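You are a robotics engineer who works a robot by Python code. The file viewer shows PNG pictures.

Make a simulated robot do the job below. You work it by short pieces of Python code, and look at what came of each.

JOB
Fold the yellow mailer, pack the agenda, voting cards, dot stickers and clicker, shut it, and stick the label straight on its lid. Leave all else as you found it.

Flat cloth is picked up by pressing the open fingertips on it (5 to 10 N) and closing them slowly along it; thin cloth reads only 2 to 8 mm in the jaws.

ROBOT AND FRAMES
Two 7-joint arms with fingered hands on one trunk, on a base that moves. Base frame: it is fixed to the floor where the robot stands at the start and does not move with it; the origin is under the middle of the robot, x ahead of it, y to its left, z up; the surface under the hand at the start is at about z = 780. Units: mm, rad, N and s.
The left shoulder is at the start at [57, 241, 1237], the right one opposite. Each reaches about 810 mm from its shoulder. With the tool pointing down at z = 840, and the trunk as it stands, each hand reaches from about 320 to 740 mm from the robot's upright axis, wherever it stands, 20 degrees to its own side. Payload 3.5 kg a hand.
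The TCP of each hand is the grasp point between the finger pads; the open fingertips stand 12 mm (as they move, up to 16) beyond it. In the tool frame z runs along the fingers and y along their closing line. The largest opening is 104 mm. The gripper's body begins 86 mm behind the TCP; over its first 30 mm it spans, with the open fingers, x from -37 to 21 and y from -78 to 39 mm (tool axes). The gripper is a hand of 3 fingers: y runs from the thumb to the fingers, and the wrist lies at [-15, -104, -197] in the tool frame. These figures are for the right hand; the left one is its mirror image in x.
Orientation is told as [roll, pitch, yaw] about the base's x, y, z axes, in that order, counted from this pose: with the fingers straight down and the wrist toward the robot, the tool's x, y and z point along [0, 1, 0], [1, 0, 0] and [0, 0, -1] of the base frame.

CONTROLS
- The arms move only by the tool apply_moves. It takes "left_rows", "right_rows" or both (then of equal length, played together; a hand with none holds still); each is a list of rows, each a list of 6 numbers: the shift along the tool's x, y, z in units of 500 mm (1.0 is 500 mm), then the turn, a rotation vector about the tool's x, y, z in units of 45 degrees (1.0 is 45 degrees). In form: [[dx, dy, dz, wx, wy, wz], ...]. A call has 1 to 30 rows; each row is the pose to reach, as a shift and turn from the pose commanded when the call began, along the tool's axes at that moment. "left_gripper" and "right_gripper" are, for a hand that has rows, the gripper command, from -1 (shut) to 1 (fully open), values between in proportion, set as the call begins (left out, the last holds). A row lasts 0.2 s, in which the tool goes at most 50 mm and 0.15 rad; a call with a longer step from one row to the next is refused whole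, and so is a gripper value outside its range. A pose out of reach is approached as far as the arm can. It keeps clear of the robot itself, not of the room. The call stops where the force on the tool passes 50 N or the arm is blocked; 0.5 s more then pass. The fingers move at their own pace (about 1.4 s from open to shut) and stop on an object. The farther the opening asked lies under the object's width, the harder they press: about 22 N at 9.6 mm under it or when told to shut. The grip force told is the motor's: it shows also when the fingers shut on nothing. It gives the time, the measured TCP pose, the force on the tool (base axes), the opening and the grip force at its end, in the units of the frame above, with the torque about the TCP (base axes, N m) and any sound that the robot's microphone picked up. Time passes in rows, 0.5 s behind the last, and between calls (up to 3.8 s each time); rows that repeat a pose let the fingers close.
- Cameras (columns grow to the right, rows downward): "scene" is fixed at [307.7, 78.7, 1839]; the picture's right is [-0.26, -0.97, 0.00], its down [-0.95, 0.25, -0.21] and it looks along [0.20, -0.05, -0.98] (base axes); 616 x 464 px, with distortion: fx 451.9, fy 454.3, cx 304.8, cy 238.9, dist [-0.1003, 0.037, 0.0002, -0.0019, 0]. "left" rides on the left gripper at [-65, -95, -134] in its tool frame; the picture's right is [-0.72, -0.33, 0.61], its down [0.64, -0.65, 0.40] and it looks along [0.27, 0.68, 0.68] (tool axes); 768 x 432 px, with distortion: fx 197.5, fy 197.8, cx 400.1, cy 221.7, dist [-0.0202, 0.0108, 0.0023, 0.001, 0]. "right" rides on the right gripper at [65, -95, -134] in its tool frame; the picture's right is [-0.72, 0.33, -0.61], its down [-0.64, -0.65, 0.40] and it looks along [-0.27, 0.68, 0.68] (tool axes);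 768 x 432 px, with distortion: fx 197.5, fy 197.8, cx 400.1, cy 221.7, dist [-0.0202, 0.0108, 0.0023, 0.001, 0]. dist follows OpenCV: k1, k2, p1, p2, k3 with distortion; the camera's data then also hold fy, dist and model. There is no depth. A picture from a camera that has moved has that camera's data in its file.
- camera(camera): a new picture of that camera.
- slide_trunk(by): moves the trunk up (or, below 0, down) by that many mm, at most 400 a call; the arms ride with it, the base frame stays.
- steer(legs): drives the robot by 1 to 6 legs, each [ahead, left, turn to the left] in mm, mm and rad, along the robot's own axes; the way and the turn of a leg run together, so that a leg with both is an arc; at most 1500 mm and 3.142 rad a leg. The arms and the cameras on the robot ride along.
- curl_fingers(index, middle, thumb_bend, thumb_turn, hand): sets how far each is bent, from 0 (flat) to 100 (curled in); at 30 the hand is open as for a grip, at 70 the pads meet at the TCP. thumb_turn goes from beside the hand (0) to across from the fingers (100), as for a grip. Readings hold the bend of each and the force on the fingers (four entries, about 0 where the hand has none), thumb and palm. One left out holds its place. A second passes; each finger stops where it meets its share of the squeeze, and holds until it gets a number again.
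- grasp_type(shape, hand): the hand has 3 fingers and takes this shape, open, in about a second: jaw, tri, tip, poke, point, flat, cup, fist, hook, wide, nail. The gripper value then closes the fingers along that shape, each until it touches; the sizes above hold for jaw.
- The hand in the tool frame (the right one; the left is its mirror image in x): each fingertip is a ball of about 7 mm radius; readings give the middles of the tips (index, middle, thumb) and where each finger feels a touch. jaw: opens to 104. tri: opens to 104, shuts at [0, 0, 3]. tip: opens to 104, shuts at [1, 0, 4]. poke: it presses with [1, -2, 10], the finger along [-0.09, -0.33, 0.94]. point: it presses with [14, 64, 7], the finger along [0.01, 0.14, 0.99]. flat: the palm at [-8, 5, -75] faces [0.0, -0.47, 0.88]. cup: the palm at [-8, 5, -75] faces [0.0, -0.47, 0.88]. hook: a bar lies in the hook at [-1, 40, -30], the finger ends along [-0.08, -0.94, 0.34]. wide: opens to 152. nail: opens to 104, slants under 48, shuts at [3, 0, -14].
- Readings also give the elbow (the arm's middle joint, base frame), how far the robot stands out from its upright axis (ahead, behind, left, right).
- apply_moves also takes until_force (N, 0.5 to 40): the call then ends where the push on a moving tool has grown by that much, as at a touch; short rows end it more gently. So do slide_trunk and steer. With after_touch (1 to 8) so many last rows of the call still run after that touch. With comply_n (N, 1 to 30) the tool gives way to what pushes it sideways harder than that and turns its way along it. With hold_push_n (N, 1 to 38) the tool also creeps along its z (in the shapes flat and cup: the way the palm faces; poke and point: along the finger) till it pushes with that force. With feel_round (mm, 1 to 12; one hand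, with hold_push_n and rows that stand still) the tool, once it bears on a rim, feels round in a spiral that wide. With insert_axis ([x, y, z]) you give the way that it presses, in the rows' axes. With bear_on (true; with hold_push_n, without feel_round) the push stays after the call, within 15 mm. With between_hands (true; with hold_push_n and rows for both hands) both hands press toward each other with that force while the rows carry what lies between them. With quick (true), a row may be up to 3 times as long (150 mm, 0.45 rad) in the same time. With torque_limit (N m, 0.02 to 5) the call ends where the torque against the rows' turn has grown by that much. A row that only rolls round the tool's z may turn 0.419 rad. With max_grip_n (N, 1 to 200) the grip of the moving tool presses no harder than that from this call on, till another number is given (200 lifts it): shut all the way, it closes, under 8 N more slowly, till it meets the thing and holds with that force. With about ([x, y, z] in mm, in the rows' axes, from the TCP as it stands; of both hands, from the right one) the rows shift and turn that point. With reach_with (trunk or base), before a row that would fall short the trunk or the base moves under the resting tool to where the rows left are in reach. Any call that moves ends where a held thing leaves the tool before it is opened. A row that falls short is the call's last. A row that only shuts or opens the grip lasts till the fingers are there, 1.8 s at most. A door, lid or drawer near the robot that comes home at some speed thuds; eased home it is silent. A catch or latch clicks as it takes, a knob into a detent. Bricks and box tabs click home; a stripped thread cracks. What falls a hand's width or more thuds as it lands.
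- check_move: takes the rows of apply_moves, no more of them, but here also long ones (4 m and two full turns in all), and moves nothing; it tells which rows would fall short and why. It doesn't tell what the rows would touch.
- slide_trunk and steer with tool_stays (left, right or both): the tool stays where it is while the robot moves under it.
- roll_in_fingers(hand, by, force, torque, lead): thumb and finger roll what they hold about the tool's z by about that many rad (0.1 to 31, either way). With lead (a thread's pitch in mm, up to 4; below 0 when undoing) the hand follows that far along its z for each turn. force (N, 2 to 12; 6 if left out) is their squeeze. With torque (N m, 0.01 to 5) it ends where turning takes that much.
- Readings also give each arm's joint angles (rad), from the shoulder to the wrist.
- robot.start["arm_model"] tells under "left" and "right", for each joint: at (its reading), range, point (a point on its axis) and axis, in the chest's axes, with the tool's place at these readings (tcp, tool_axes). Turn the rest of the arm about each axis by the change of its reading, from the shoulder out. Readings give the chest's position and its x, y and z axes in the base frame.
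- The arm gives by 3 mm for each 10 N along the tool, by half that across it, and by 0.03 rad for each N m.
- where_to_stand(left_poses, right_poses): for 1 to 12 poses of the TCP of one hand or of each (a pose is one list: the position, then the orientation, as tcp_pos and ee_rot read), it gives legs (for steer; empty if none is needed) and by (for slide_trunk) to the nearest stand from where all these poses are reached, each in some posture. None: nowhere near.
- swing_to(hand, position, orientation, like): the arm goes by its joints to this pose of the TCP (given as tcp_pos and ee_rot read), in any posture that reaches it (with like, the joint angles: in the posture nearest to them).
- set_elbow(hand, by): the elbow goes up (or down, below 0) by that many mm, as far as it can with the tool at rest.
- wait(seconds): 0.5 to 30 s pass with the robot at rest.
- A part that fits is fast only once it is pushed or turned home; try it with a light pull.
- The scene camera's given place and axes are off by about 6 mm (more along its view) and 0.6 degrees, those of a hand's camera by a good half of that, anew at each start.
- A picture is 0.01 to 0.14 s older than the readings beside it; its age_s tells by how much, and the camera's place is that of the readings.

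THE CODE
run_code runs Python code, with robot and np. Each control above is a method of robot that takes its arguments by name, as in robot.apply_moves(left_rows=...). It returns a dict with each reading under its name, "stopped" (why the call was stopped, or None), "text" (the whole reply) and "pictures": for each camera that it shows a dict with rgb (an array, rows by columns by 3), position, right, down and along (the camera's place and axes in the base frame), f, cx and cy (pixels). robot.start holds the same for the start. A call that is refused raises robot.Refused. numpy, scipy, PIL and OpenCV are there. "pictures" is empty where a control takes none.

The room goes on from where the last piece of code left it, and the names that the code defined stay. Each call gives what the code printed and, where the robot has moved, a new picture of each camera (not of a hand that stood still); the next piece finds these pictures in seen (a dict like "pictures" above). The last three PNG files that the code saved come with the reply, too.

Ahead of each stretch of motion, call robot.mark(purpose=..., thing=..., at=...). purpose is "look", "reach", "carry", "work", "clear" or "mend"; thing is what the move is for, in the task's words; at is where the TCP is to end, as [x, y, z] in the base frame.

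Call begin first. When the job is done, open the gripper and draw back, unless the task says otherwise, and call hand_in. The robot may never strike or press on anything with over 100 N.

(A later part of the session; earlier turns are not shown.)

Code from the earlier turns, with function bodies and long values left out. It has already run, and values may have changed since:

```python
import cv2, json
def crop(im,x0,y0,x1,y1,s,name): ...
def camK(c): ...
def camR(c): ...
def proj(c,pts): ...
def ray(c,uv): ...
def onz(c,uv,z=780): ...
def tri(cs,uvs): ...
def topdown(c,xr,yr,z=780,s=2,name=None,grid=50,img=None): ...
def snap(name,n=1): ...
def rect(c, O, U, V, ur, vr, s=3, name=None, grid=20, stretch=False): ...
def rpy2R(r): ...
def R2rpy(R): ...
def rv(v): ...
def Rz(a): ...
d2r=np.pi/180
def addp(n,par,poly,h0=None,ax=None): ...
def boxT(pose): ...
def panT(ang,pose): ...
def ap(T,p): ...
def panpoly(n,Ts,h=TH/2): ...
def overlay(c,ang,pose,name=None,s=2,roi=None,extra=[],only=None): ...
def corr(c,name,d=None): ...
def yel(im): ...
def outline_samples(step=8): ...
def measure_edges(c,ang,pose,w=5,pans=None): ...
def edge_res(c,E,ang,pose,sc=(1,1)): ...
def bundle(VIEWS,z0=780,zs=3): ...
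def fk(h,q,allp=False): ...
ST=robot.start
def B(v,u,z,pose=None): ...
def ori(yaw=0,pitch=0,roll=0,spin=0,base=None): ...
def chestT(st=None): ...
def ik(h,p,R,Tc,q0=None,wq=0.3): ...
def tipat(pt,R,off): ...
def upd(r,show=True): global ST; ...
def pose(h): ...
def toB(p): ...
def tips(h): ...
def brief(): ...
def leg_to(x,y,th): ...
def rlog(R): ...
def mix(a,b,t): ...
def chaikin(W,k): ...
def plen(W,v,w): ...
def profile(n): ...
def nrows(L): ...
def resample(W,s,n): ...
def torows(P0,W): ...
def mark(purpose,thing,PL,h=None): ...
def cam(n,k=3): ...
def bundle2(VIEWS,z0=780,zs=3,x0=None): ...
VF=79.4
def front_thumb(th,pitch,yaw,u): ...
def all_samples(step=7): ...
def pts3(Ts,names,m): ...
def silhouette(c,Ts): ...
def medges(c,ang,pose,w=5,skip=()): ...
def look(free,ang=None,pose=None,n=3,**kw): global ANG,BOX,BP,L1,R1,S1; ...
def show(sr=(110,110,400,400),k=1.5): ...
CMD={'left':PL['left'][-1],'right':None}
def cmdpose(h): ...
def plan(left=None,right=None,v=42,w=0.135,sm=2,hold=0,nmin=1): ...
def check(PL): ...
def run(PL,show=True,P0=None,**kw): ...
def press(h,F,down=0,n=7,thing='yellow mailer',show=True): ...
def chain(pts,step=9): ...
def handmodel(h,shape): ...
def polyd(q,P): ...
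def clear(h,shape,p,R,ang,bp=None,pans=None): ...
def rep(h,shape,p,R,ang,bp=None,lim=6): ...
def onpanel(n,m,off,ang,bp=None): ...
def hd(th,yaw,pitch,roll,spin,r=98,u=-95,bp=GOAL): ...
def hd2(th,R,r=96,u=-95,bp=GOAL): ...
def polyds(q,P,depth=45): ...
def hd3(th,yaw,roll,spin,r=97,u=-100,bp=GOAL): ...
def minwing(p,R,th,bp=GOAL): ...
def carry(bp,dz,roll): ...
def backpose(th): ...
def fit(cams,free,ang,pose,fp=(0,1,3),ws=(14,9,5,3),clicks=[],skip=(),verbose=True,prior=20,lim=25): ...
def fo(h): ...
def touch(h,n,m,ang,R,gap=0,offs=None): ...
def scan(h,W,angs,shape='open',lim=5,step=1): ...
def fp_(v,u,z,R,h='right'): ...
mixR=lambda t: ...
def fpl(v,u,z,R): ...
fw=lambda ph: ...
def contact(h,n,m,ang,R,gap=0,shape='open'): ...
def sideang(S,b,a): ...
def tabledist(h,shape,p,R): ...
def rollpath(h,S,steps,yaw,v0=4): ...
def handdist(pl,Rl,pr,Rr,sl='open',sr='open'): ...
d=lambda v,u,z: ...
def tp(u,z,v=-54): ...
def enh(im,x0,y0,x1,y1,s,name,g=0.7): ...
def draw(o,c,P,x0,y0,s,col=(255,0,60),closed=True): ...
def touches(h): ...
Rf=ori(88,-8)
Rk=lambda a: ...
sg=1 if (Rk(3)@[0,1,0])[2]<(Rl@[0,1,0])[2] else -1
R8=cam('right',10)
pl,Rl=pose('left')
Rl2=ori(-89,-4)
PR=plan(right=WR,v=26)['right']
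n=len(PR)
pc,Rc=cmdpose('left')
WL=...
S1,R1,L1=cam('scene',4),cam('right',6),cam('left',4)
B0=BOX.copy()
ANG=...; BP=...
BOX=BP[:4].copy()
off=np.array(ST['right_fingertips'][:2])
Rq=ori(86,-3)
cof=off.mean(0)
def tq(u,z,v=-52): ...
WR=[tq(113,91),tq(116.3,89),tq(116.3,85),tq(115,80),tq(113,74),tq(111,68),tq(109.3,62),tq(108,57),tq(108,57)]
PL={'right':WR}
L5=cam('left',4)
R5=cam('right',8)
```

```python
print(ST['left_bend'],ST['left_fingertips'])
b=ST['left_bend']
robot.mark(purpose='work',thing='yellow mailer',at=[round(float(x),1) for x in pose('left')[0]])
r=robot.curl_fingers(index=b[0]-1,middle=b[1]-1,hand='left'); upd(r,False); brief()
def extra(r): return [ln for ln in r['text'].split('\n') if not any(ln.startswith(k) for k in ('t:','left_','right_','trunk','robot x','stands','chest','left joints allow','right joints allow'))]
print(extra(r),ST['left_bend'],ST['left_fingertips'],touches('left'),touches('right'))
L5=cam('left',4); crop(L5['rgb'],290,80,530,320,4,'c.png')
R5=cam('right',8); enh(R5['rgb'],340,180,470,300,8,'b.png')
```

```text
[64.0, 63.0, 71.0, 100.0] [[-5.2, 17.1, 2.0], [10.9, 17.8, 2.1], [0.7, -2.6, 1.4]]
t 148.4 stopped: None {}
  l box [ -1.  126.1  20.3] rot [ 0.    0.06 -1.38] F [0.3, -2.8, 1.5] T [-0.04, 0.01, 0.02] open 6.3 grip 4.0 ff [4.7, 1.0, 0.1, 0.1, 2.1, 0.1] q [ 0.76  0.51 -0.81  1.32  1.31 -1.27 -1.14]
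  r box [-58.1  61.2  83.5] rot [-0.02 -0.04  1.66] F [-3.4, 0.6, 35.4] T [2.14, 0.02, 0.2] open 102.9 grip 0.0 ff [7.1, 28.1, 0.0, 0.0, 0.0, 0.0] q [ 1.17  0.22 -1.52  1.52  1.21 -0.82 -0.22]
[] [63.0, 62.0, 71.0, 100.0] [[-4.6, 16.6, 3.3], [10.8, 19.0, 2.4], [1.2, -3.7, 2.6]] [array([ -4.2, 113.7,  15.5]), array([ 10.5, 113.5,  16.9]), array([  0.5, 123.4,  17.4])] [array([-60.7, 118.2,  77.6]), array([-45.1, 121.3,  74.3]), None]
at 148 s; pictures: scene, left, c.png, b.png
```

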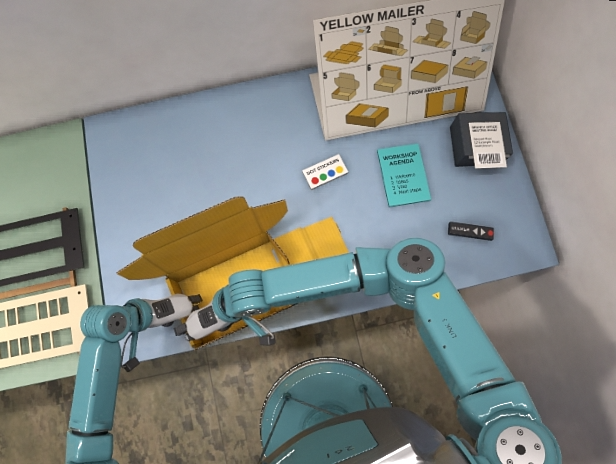

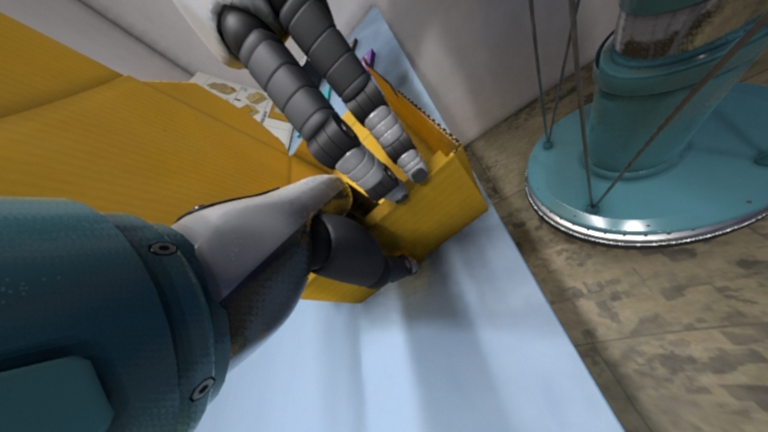

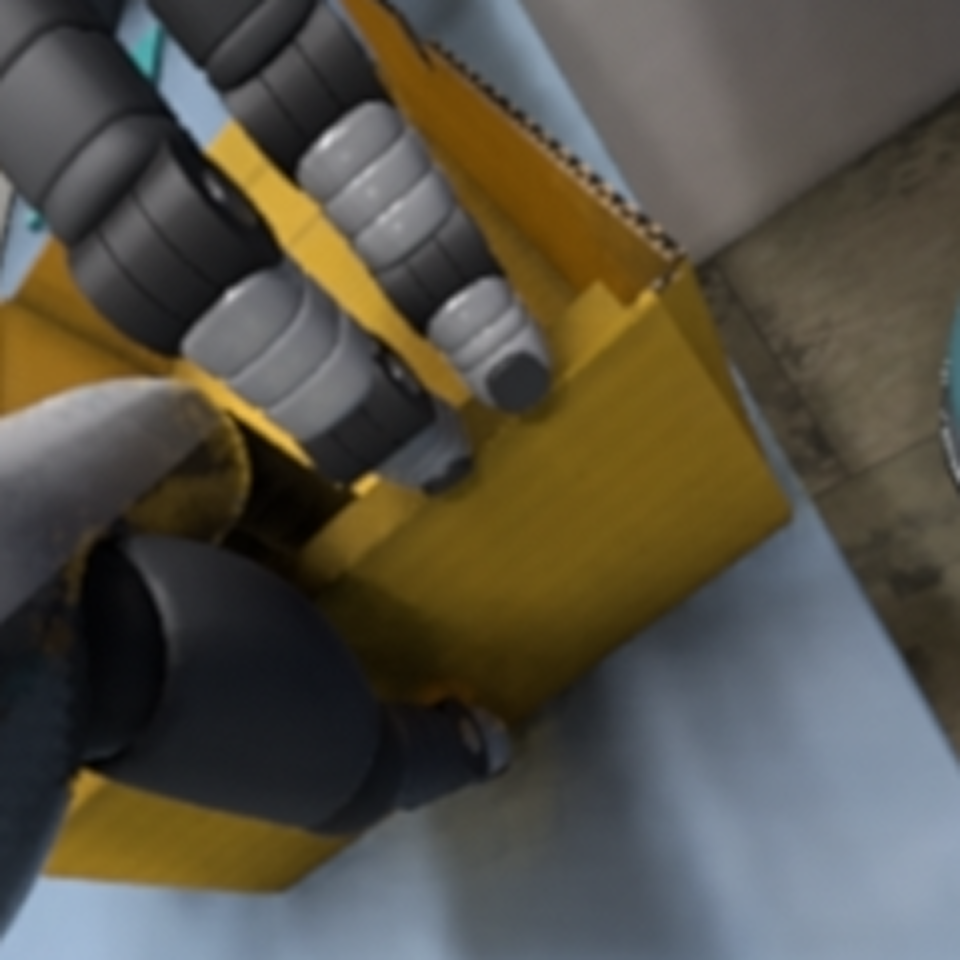

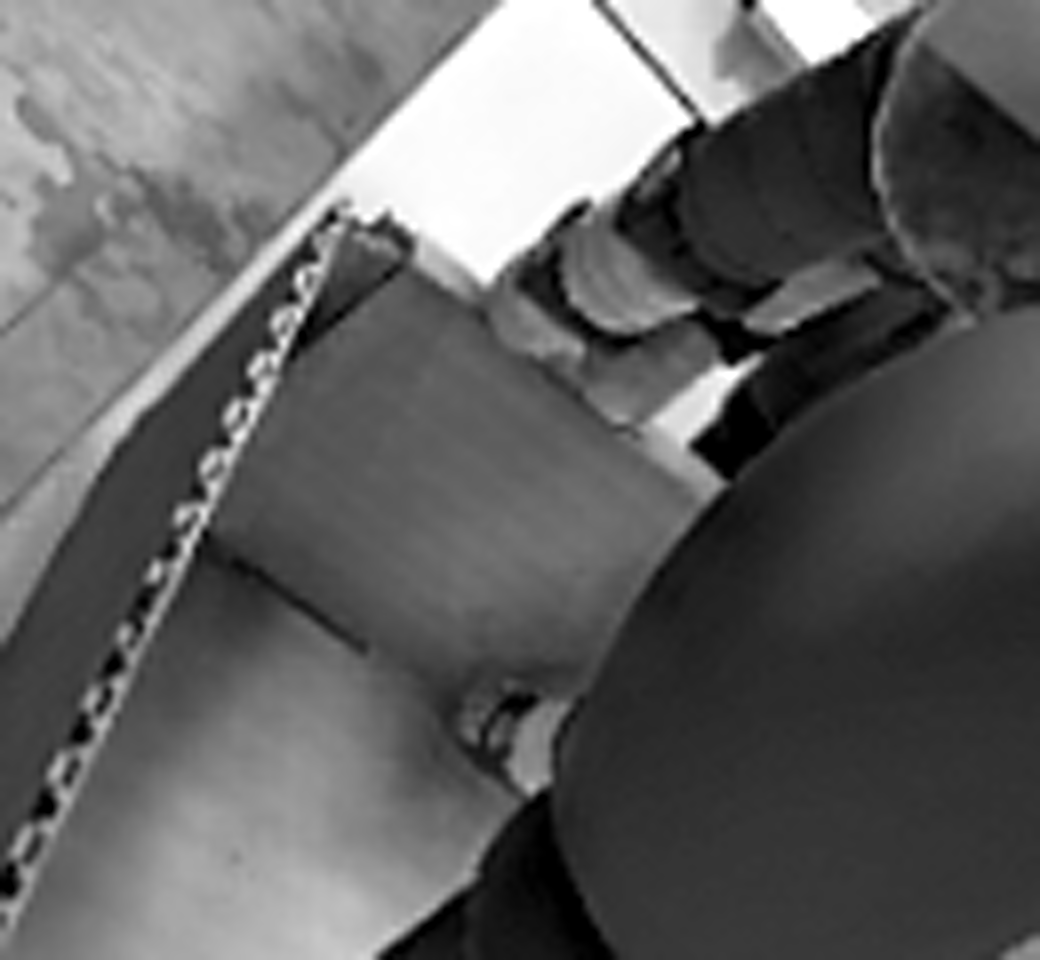

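```python
Rq=ori(87,-1); cof=np.array(ST['right_fingertips'][:2]).mean(0); print(cof)
WR=[tq(112,68),tq(116,80),tq(116.5,89),tq(112.8,89),tq(112.5,85),tq(111,80),tq(109.2,74),tq(107.2,68),tq(105.3,62),tq(104,58),tq(104,58)]
PL={'right':WR}; mark('mend','yellow mailer',PL); r=run(PL)
print(touches('left'),touches('right'),[toB(t).round(1) for t in tips('right')])
L5=cam('left',4); crop(L5['rgb'],290,80,530,320,4,'c.png')
R5=cam('right',8); enh(R5['rgb'],340,180,470,300,8,'b.png')
```

```text
[-2.55 58.35  3.35]
t 150.9 stopped: stopped in row 11 (left hand): the held thing left the tool; the commanded pose is now the measured one {'heard': 'click, click'}
  l box [  1.1 129.   18.5] rot [ 0.    0.07 -1.38] F [0.0, -0.2, 0.3] T [0.01, -0.02, 0.01] open 8.7 grip 1.8 ff [0.6, 0.9, 0.0, 0.0, 1.2, 0.0] q [ 0.76  0.51 -0.81  1.32  1.31 -1.27 -1.14]
  r box [-57.4  54.7  79.8] rot [ 0.   -0.06  1.67] F [-0.8, -2.1, 11.5] T [0.72, 0.17, 0.06] open 98.2 grip 0.2 ff [11.2, 1.2, 0.0, 0.1, 0.0, 0.0] q [ 1.14  0.24 -1.49  1.52  1.25 -0.81 -0.28]
  >> ['heard: click, click', 'stopped in row 11 (left hand): the held thing left the tool; the commanded pose is now the measured one']
[array([ -3.1, 115.7,  15.1]), array([ 13.5, 115.7,  13.9]), array([  2.2, 125.9,  16.4])] [array([-64.2, 117.8,  75.9]), array([-43.6, 117.9,  75.6]), None] [array([-60.6, 112.1,  79.6]), array([-43.8, 111.9,  78.7]), array([-60.9,  -5.3,  73.8])]
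at 152 s; pictures: scene, right, left, c.png, b.png
```

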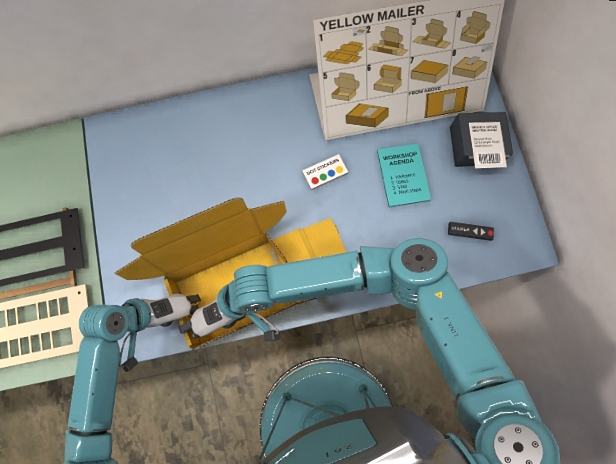

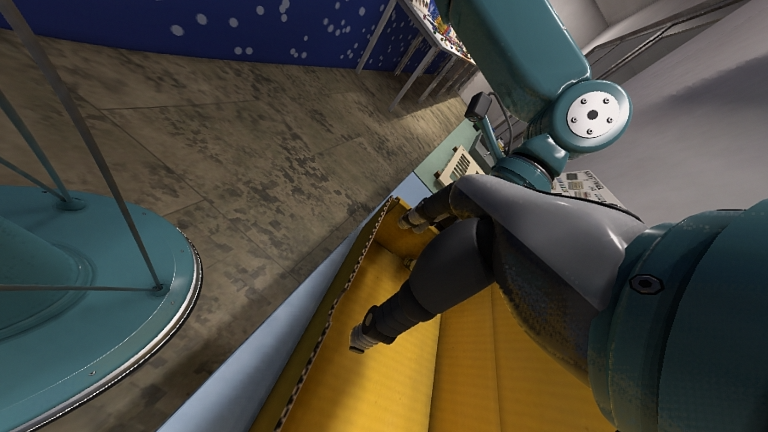

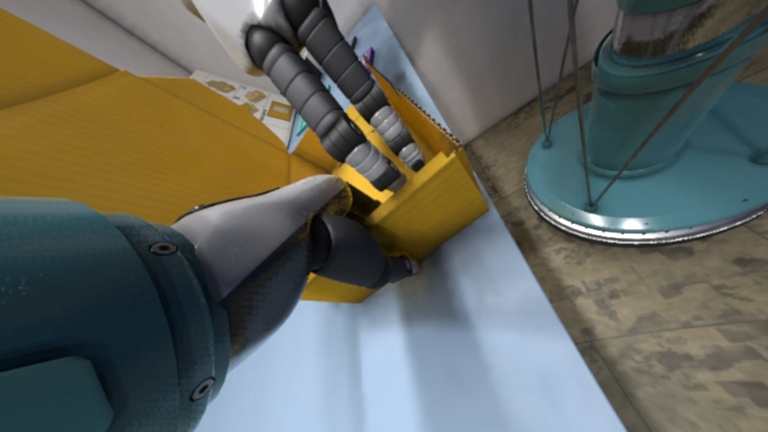

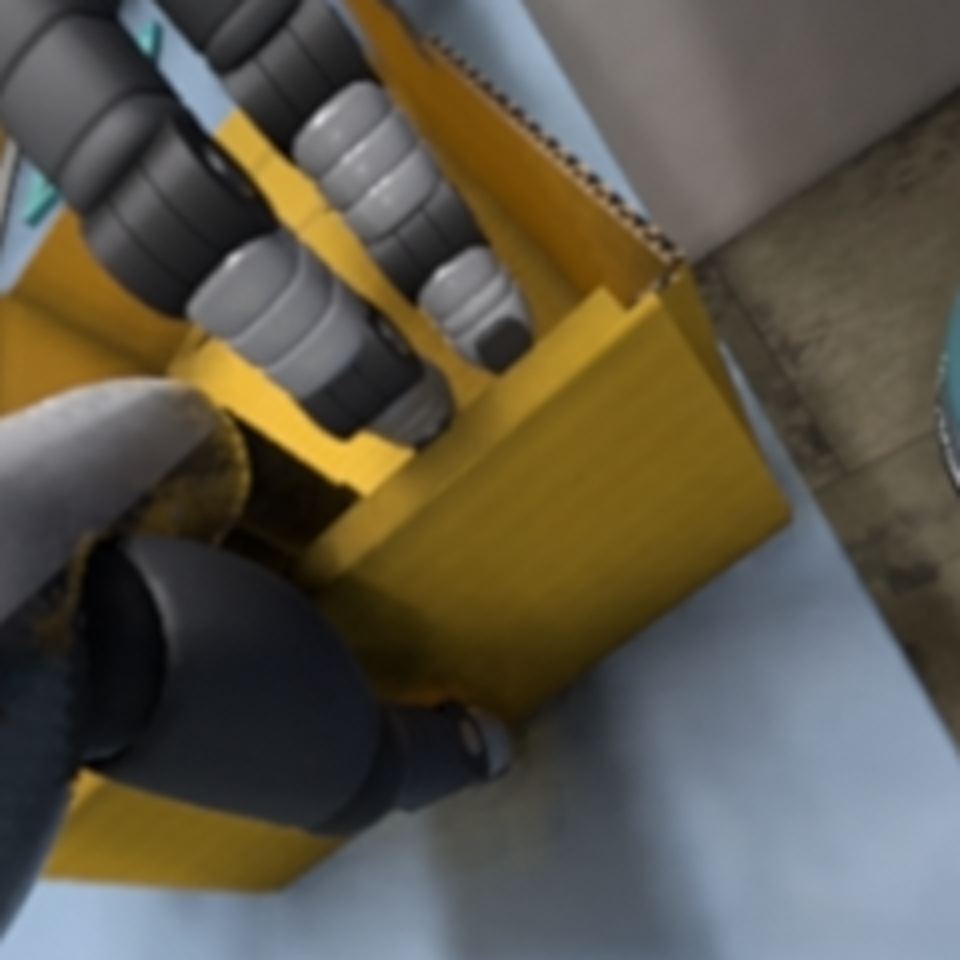

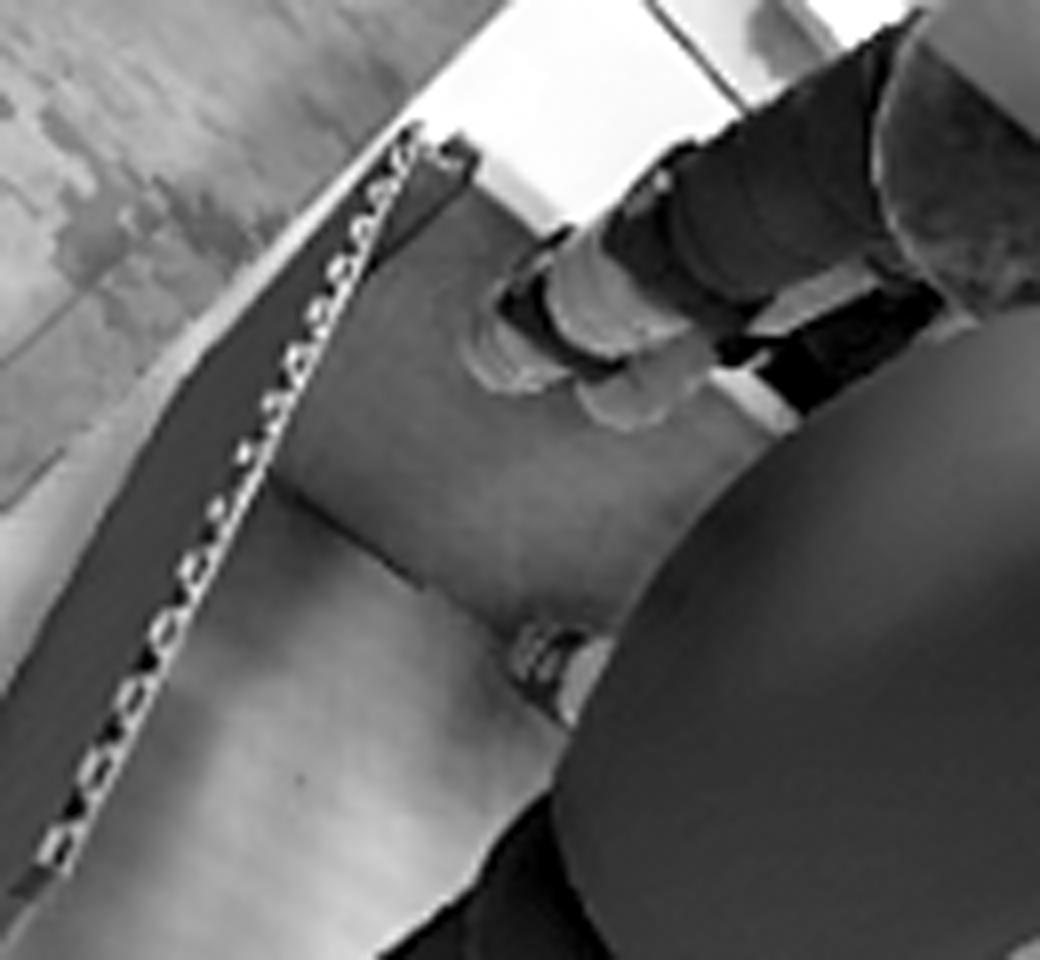

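```python
ANG.update(sideL=90,stripL=90,inL=90,feL=90,beL=90,feR=-9,beR=74)
S1,R1,L1=cam('scene',4),cam('right',3),cam('left',4)
ANG,BP=fit([S1,R1,L1],['front','back','beR'],ANG,BOX,skip=('feL','beL','inL','stripL'),ws=(9,6,4,3),lim=25)
BOX=BP[:4].copy()
overlay(S1,ANG,BP,'a.png',3.5,(100,160,400,400))
Re=ori(70,0)
def earpose(a,gap=0,R=Re,m=(-VF-36,-175)): return touch('right','feR',m,{**ANG,'feR':a},R,gap)
for a in (-9,20,50,80,110,130,150):
    p,R=earpose(a); print(a,toB(p+R@np.mean(fo('right'),0)).round(0),rep('right','open',p,R,{**ANG,'feR':a},BOX,8))
print(ST['left_bend'],touches('left'))
```

```text
n [225, 64, 108] med 0.54 pose [441.896 227.25  780.784   0.142   0.      0.   ] {'front': (87.7, 0.2), 'back': (85.2, 0.1), 'beR': (73.8, 4.3)}
-9 [-105. -172.   36.] {'feR/middle': -2.7}
20 [ -76. -177.   37.] {'feR/middle': -2.3}
50 [ -46. -164.   38.] {'feR/index': 4.4, 'feR/middle': -2.7}
80 [ -28. -139.   39.] {'feR/index': -1.7, 'feR/middle': 0.4}
110 [ -25. -114.   39.] {'feR/index': -1.7}
130 [-29. -96.  39.] {'feR/index': -1.6}
150 [-39. -81.  39.] {'feR/index': -1.9}
[62.0, 61.0, 72.0, 100.0] [array([ -3.7, 111.1,  15.1]), array([ 12.9, 111.3,  13.9]), array([  1.5, 121.3,  16.4])]
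at 152 s; pictures: a.png
```

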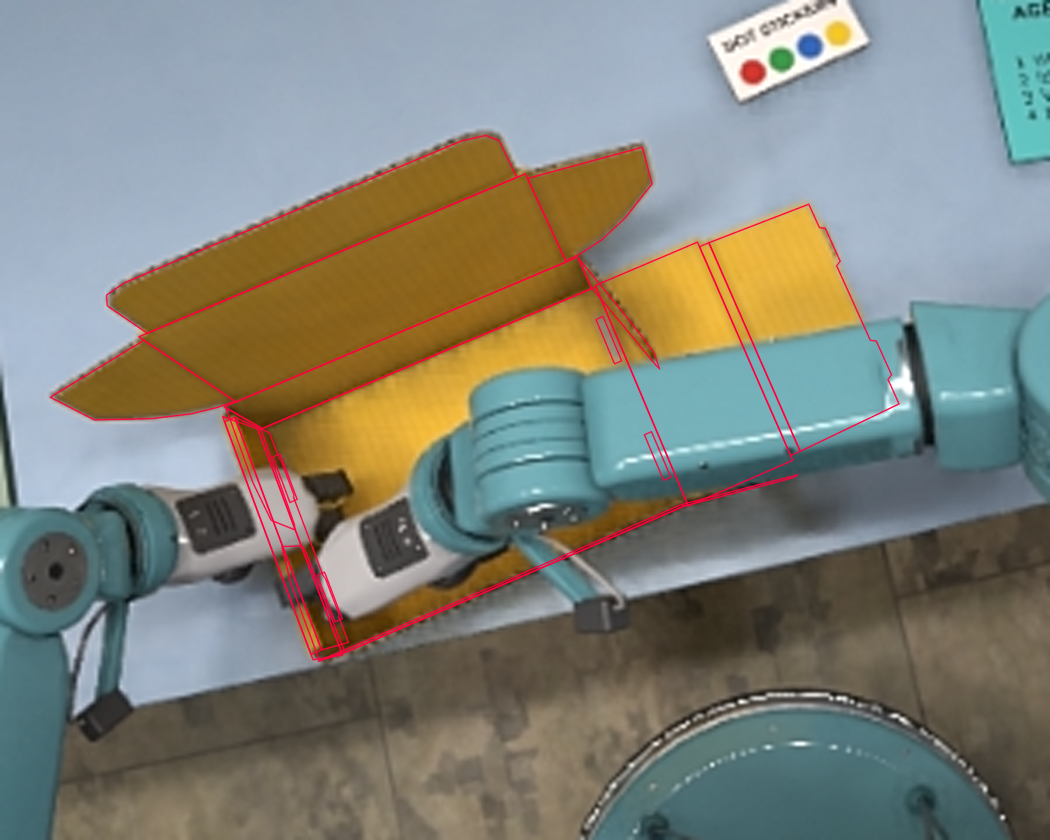

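```python
CMD['right']=None; CMD['left']=None
def seq(h,segs,start=None):
    out=[]; cur=start or cmdpose(h)
    for W,v,w,sm in segs:
        path=chaikin([cur]+[(np.array(p,float),R) for p,R in W],sm); s=plen(path,v,w); n=nrows(s[-1]); out+=resample(path,s,n); cur=out[-1]
    return out
WA=[fp_(-52,109,104,ori(87,-1)),fp_(-70,-20,112,ori(80,0)),fp_(-120,-150,104,Re),fp_(-126,-170,55,Re),earpose(-9,gap=5)]
WB=[earpose(a) for a in (0,20,40,60,80,100,120,135,151)]
PR=seq('right',[(WA,42,0.135,2),(WB,17,0.135,1)])
pl,Rl=pose('left'); n=len(PR)
PLl=[(pl+d(0,0,-8*np.clip((i-5)/4,0,1)),Rl) for i in range(n)]
PL={'left':PLl,'right':PR}; print(check(PL))
for p,R in PR[:13]: print(toB(p+R@np.mean(fo('right'),0)).round(0),rep('right','open',p,R,ANG,BOX,8))
```

```text
23 rows; every row is in reach
[-52. 109.  90.] {'stripL/index': 7.7, 'stripL/middle': 7.1, 'inL/index': 7.7, 'inL/middle': 7.1}
[-56.  82. 104.] {}
[-61.  44. 108.] {}
[-68.   7. 110.] {}
[-77. -31. 110.] {}
[-88. -67. 109.] {}
[-102. -103.  107.] {}
[-115. -138.   98.] {}
[-124. -163.   73.] {}
[-119. -170.   46.] {}
[-110. -171.   36.] {'feR/middle': 2.3}
[-104. -173.   36.] {'feR/middle': -4.6}
[ -91. -175.   37.] {'feR/index': 1.4, 'feR/middle': -0.9}
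at 152 s; pictures: scene
```

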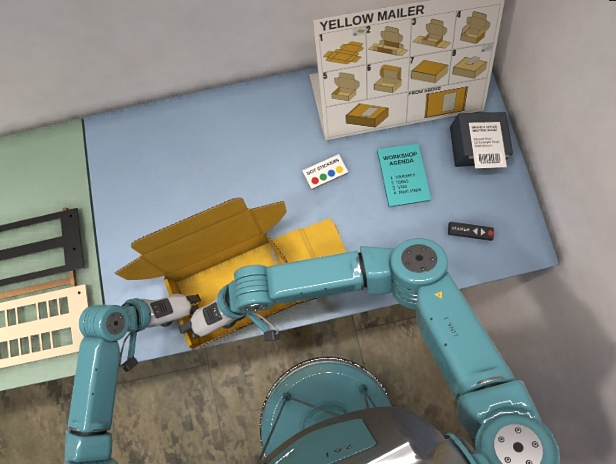

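```python
WB=[earpose(a) for a in (0,20,40,60,80)]
PR=seq('right',[(WA,42,0.135,2),(WB,17,0.135,1)]); n=len(PR)
PL={'left':[(pl+d(0,0,-8*np.clip((i-5)/4,0,1)),Rl) for i in range(n)],'right':PR}
mark('work','yellow mailer',PL,'right'); r=run(PL,left_gripper=-1)
print(touches('left'),touches('right'))
look(['front','back','feR','beR'],{'feR':78},skip=('feL','beL','inL','stripL'))
show()
```

```text
t 155.8 stopped: None {}
  l box [  3.1 123.9  17.3] rot [ 0.    0.06 -1.37] F [-1.8, 0.4, 15.1] T [-0.11, -0.03, 0.02] open 11.3 grip 21.9 ff [13.1, 6.3, 0.0, 0.0, 19.7, 0.0] q [ 0.76  0.5  -0.81  1.31  1.31 -1.26 -1.16]
  r box [ -52.4 -197.    44.9] rot [-0.01  0.02  1.37] F [0.6, -0.6, -0.3] T [-0.02, -0.04, 0.02] open 102.8 grip 0.2 ff [0.0, 1.0, 0.1, 0.1, 0.0, 0.0] q [ 1.07  0.93 -1.53  1.87  1.23 -0.64 -0.26]
[array([ -2.8, 112.5,  13.8]), array([ 15.3, 111.8,  14.7]), array([  3.2, 121. ,  15.7])] [None, array([ -18.8, -131.7,   56.5]), None]
n [250, 171, 119] med 0.39 pose [448.052 225.288 780.784   0.177   0.      0.   ] {'front': (85.8, 0.1), 'back': (85.6, 0.1), 'feR': (85.0, 2.2), 'beR': (72.9, 3.6)}
at 156 s; pictures: scene, right, left, a.png, b.png, c.png
```

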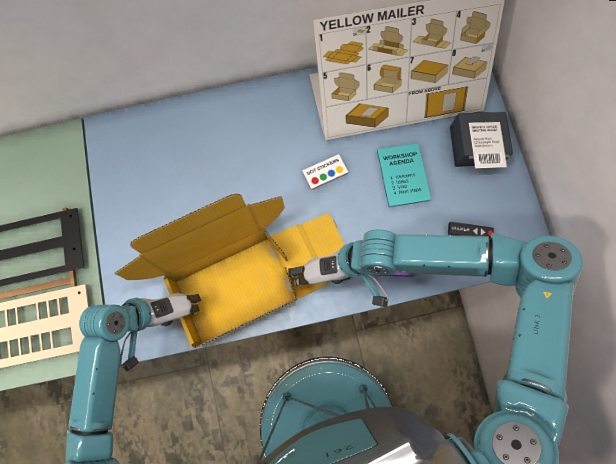

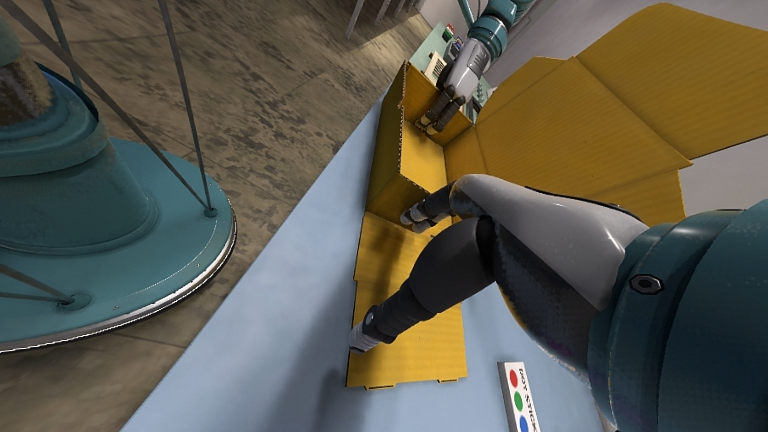

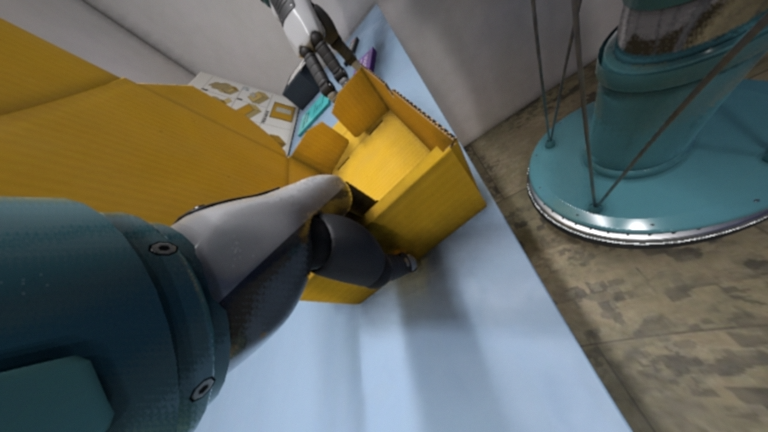

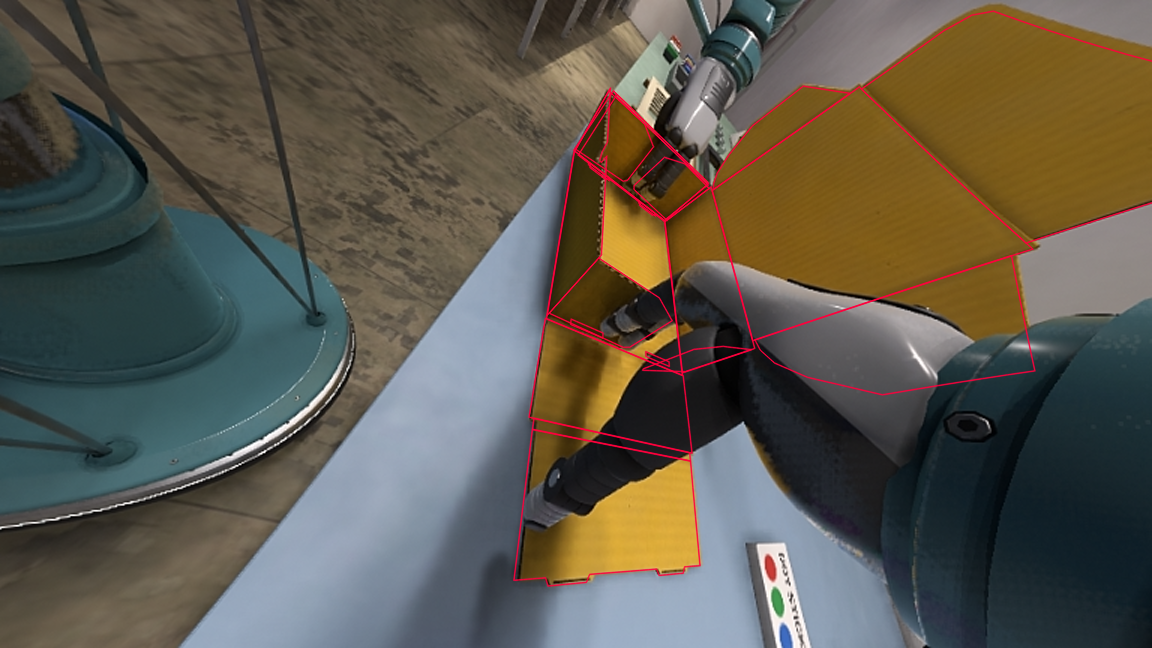

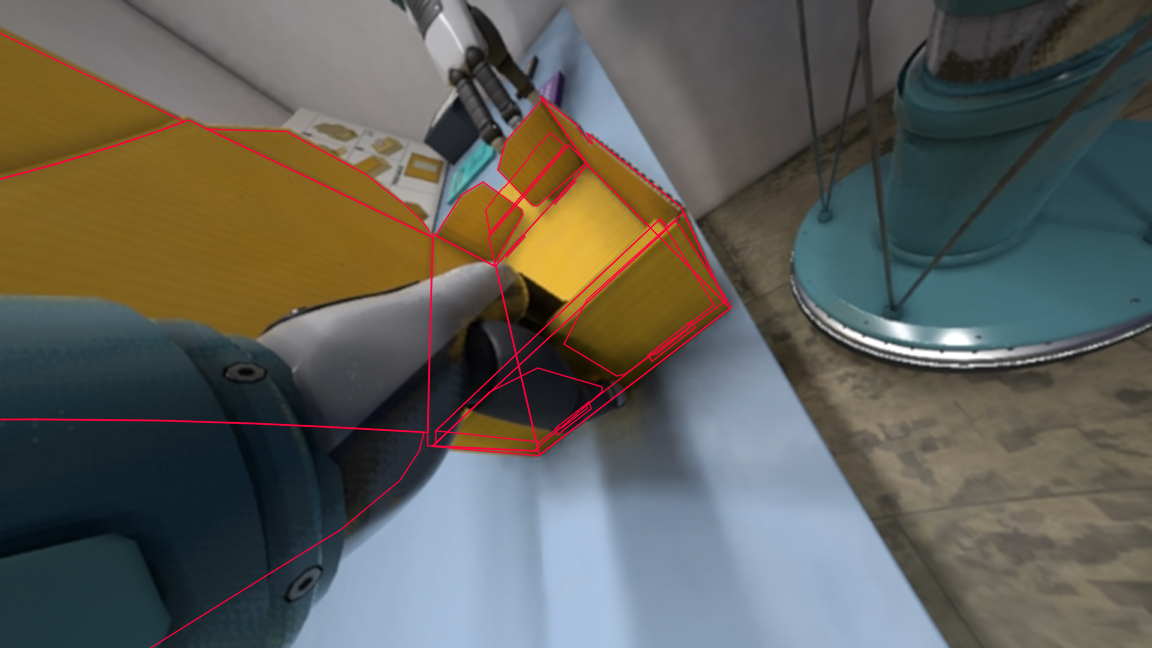

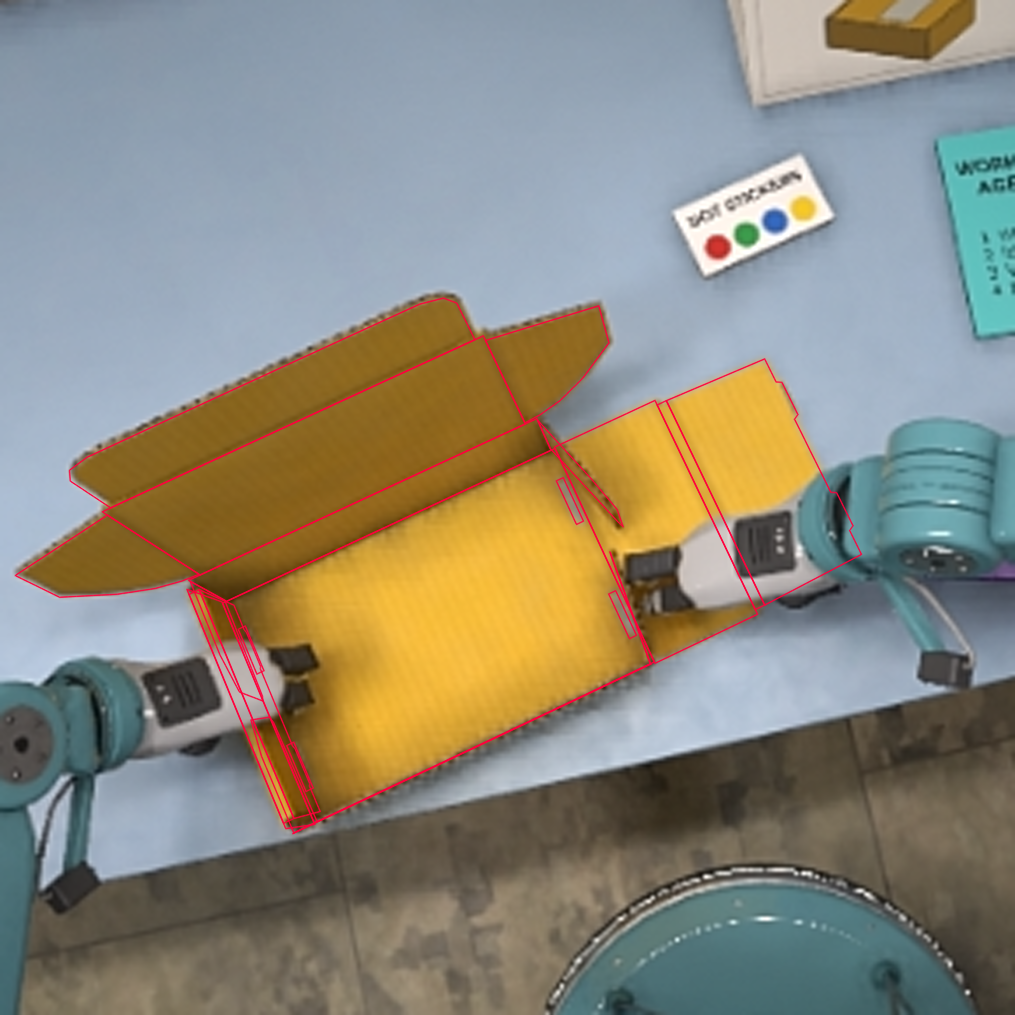

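```python
FLAT=np.array([-2.5,106,-19.])
Rs=ori(88,15)
pw=tipat(B(8,-305,108),Rs,FLAT); print(toB(pw))
WB=[earpose(a) for a in (100,118,135,151)]
pe=WB[-1][0]
WC=[(pe+d(4,-3,30),Re),(pe+d(15,-20,78),Re),(B(0,-300,112),ori(82,8)),(pw,Rs)]
PR=seq('right',[(WB,15,0.135,1),(WC,40,0.135,2)]); PL={'right':PR}; print(check(PL))
for p,R in PR: print(toB(p+R@np.mean(fo('right'),0)).round(0),{k:v for k,v in rep('right','open',p,R,{**ANG,'feR':80},BOX,8).items() if not k.startswith('feR')})
print(ST['right_elbow'])
pu=tipat(B(8,-250,16),Rs,FLAT)
print(check({'right':PR+[(tipat(B(8,-305,16),Rs,FLAT),Rs),(pu,Rs)]}))
```

```text
[   2.1   -402.324   62.213]
18 rows; every row is in reach
[ -37. -134.   41.] {}
[ -29. -127.   41.] {}
[ -26. -115.   41.] {}
[ -28. -103.   41.] {}
[-33. -91.  40.] {}
[-39. -83.  40.] {}
[-41. -80.  40.] {}
[-39. -82.  56.] {}
[-34. -88.  85.] {}
[ -25. -109.  110.] {}
[ -15. -142.  116.] {}
[  -6. -175.  117.] {}
[   1. -208.  115.] {}
[   6. -242.  111.] {}
[   9. -276.  101.] {}
[   8. -309.   89.] {}
[   7. -333.   79.] {}
[   7. -345.   74.] {}
[293.5, -310.4, 1124.3]
20 rows; right hand would fall short: row 19, 20 (row 19: the arm is stretched; short by 37.0 mm and 0.0 rad; another posture of the arm reaches the last pose; with reach_with the robot looks for a place from which the rows are in reach)
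at 156 s; pictures: scene
```

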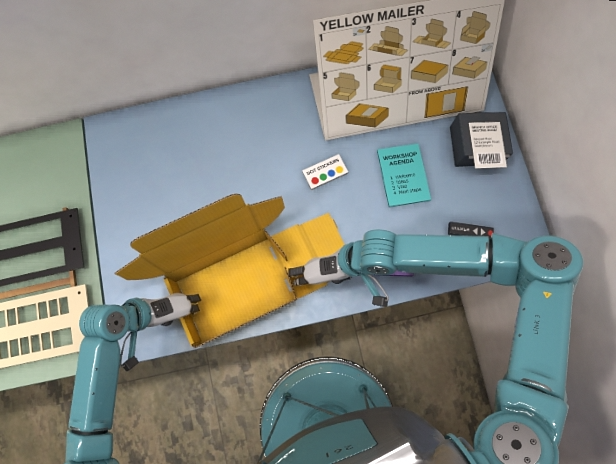

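```python
for yw,pt in [(80,8),(76,10),(72,10)]:
    Rs=ori(yw,pt); pw=tipat(B(2,-298,100),Rs,FLAT)
    WC=[(pe+d(4,-3,30),Re),(pe+d(15,-20,78),Re),(B(-15,-300,108),ori((70+yw)/2,pt/2)),(pw,Rs)]
    PR=seq('right',[(WB,15,0.135,1),(WC,40,0.135,2)])
    pa=tipat(B(2,-298,20),Rs,FLAT)
    print(yw,pt,toB(pw).round(0),check({'right':PR+[(pa,Rs),(tipat(B(10,-250,20),Rs,FLAT),Rs)]}), ik('right',pa,Rs,chestT(),ST['right_joint angles']))
```

```text
80 8 [ -18. -398.   66.] 19 rows; every row is in reach (array([ 0.678,  0.824, -0.76 ,  0.91 ,  1.927, -1.236, -1.782]), np.float64(0.00561451428903185), array([ 261.016, -301.558, 1064.138]), array([ 515.647, -301.047,  947.948]))
76 10 [ -25. -395.   63.] 19 rows; every row is in reach (array([ 0.612,  0.861, -0.751,  0.973,  1.998, -1.159, -1.758]), np.float64(0.017775439450891578), array([ 247.553, -312.263, 1062.505]), array([ 498.999, -306.391,  939.713]))
72 10 [ -32. -393.   63.] 19 rows; every row is in reach (array([ 0.569,  0.928, -0.8  ,  1.083,  2.068, -1.039, -1.699]), np.float64(0.024011372012013515), array([ 235.359, -327.845, 1069.454]), array([ 482.361, -305.571,  939.716]))
at 156 s; pictures: scene
```

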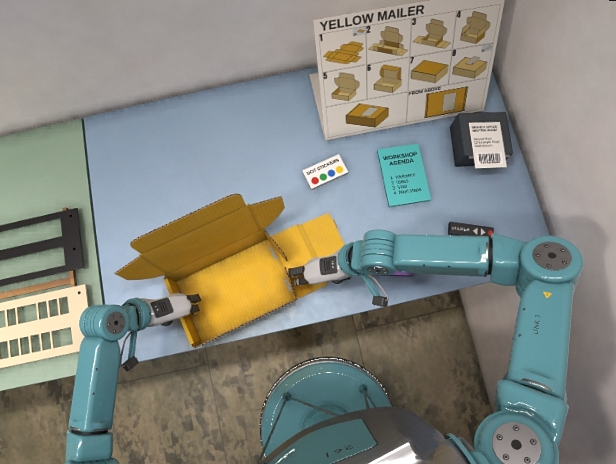

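```python
Rs=ori(80,8); pw=tipat(B(2,-298,92),Rs,FLAT)
WC=[(pe+d(4,-3,30),Re),(pe+d(15,-20,78),Re),(B(-15,-300,108),ori(75,4)),(pw,Rs)]
PR=seq('right',[(WB,15,0.135,1),(WC,40,0.135,2)])
PL={'right':PR[:7]+[PR[6]]+PR[7:]}
mark('work','yellow mailer',{'right':PR[:7]}); r=run(PL)
robot.mark(purpose='reach',thing='yellow mailer',at=[round(float(x),1) for x in pw])
r=robot.curl_fingers(index=3,middle=3,thumb_turn=15,thumb_bend=100,hand='right'); upd(r,False); brief(); print(extra(r),ST['right_fingertips'],ST['right_bend'])
look(['front','back','feR','beR'],{'feR':78},skip=('feL','beL','inL','stripL'))
show()
```

```text
t 159.8 stopped: None {}
  l box [  1.7 126.6  17.2] rot [ 0.    0.06 -1.37] F [0.6, -1.3, 12.0] T [-0.09, -0.03, 0.03] open 11.2 grip 21.9 ff [12.8, 6.6, 0.1, 0.0, 17.6, 0.1] q [ 0.76  0.5  -0.81  1.3   1.31 -1.26 -1.16]
  r box [ -16.3 -396.8   57.7] rot [ 0.   -0.15  1.57] F [-0.3, 0.3, -0.4] T [0.0, -0.02, 0.0] open 103.4 grip 0.0 ff [0.0, 0.0, 0.1, 0.0, 0.0, 0.0] q [ 0.95  1.08 -1.23  1.19  2.26 -1.09 -1.68]
t 161.1 stopped: None {}
  l box [  1.7 126.3  17. ] rot [ 0.    0.06 -1.37] F [1.1, -1.8, 12.0] T [-0.14, 0.0, 0.03] open 11.8 grip 22.4 ff [13.5, 6.3, 0.0, 0.0, 17.9, 0.0] q [ 0.76  0.5  -0.81  1.3   1.31 -1.26 -1.16]
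  r box [ -16.4 -396.6   57.6] rot [ 0.   -0.14  1.57] F [0.2, 0.7, -0.6] T [0.03, -0.03, -0.03] open 43.4 grip 0.1 ff [0.1, 0.0, 0.0, 0.0, 0.1, 0.0] q [ 0.95  1.08 -1.24  1.19  2.25 -1.09 -1.68]
[] [[9.6, 79.4, -8.3], [-11.4, 96.0, -11.3], [24.2, 23.9, -19.1]] [13.0, 7.0, 96.0, 62.0]
n [274, 243, 122] med 0.56 pose [448.404 224.776 780.784   0.177   0.      0.   ] {'front': (85.7, 0.1), 'back': (85.9, 0.1), 'feR': (74.5, 1.3), 'beR': (75.4, 2.6)}
at 161 s; pictures: scene, right, a.png, b.png, c.png
```

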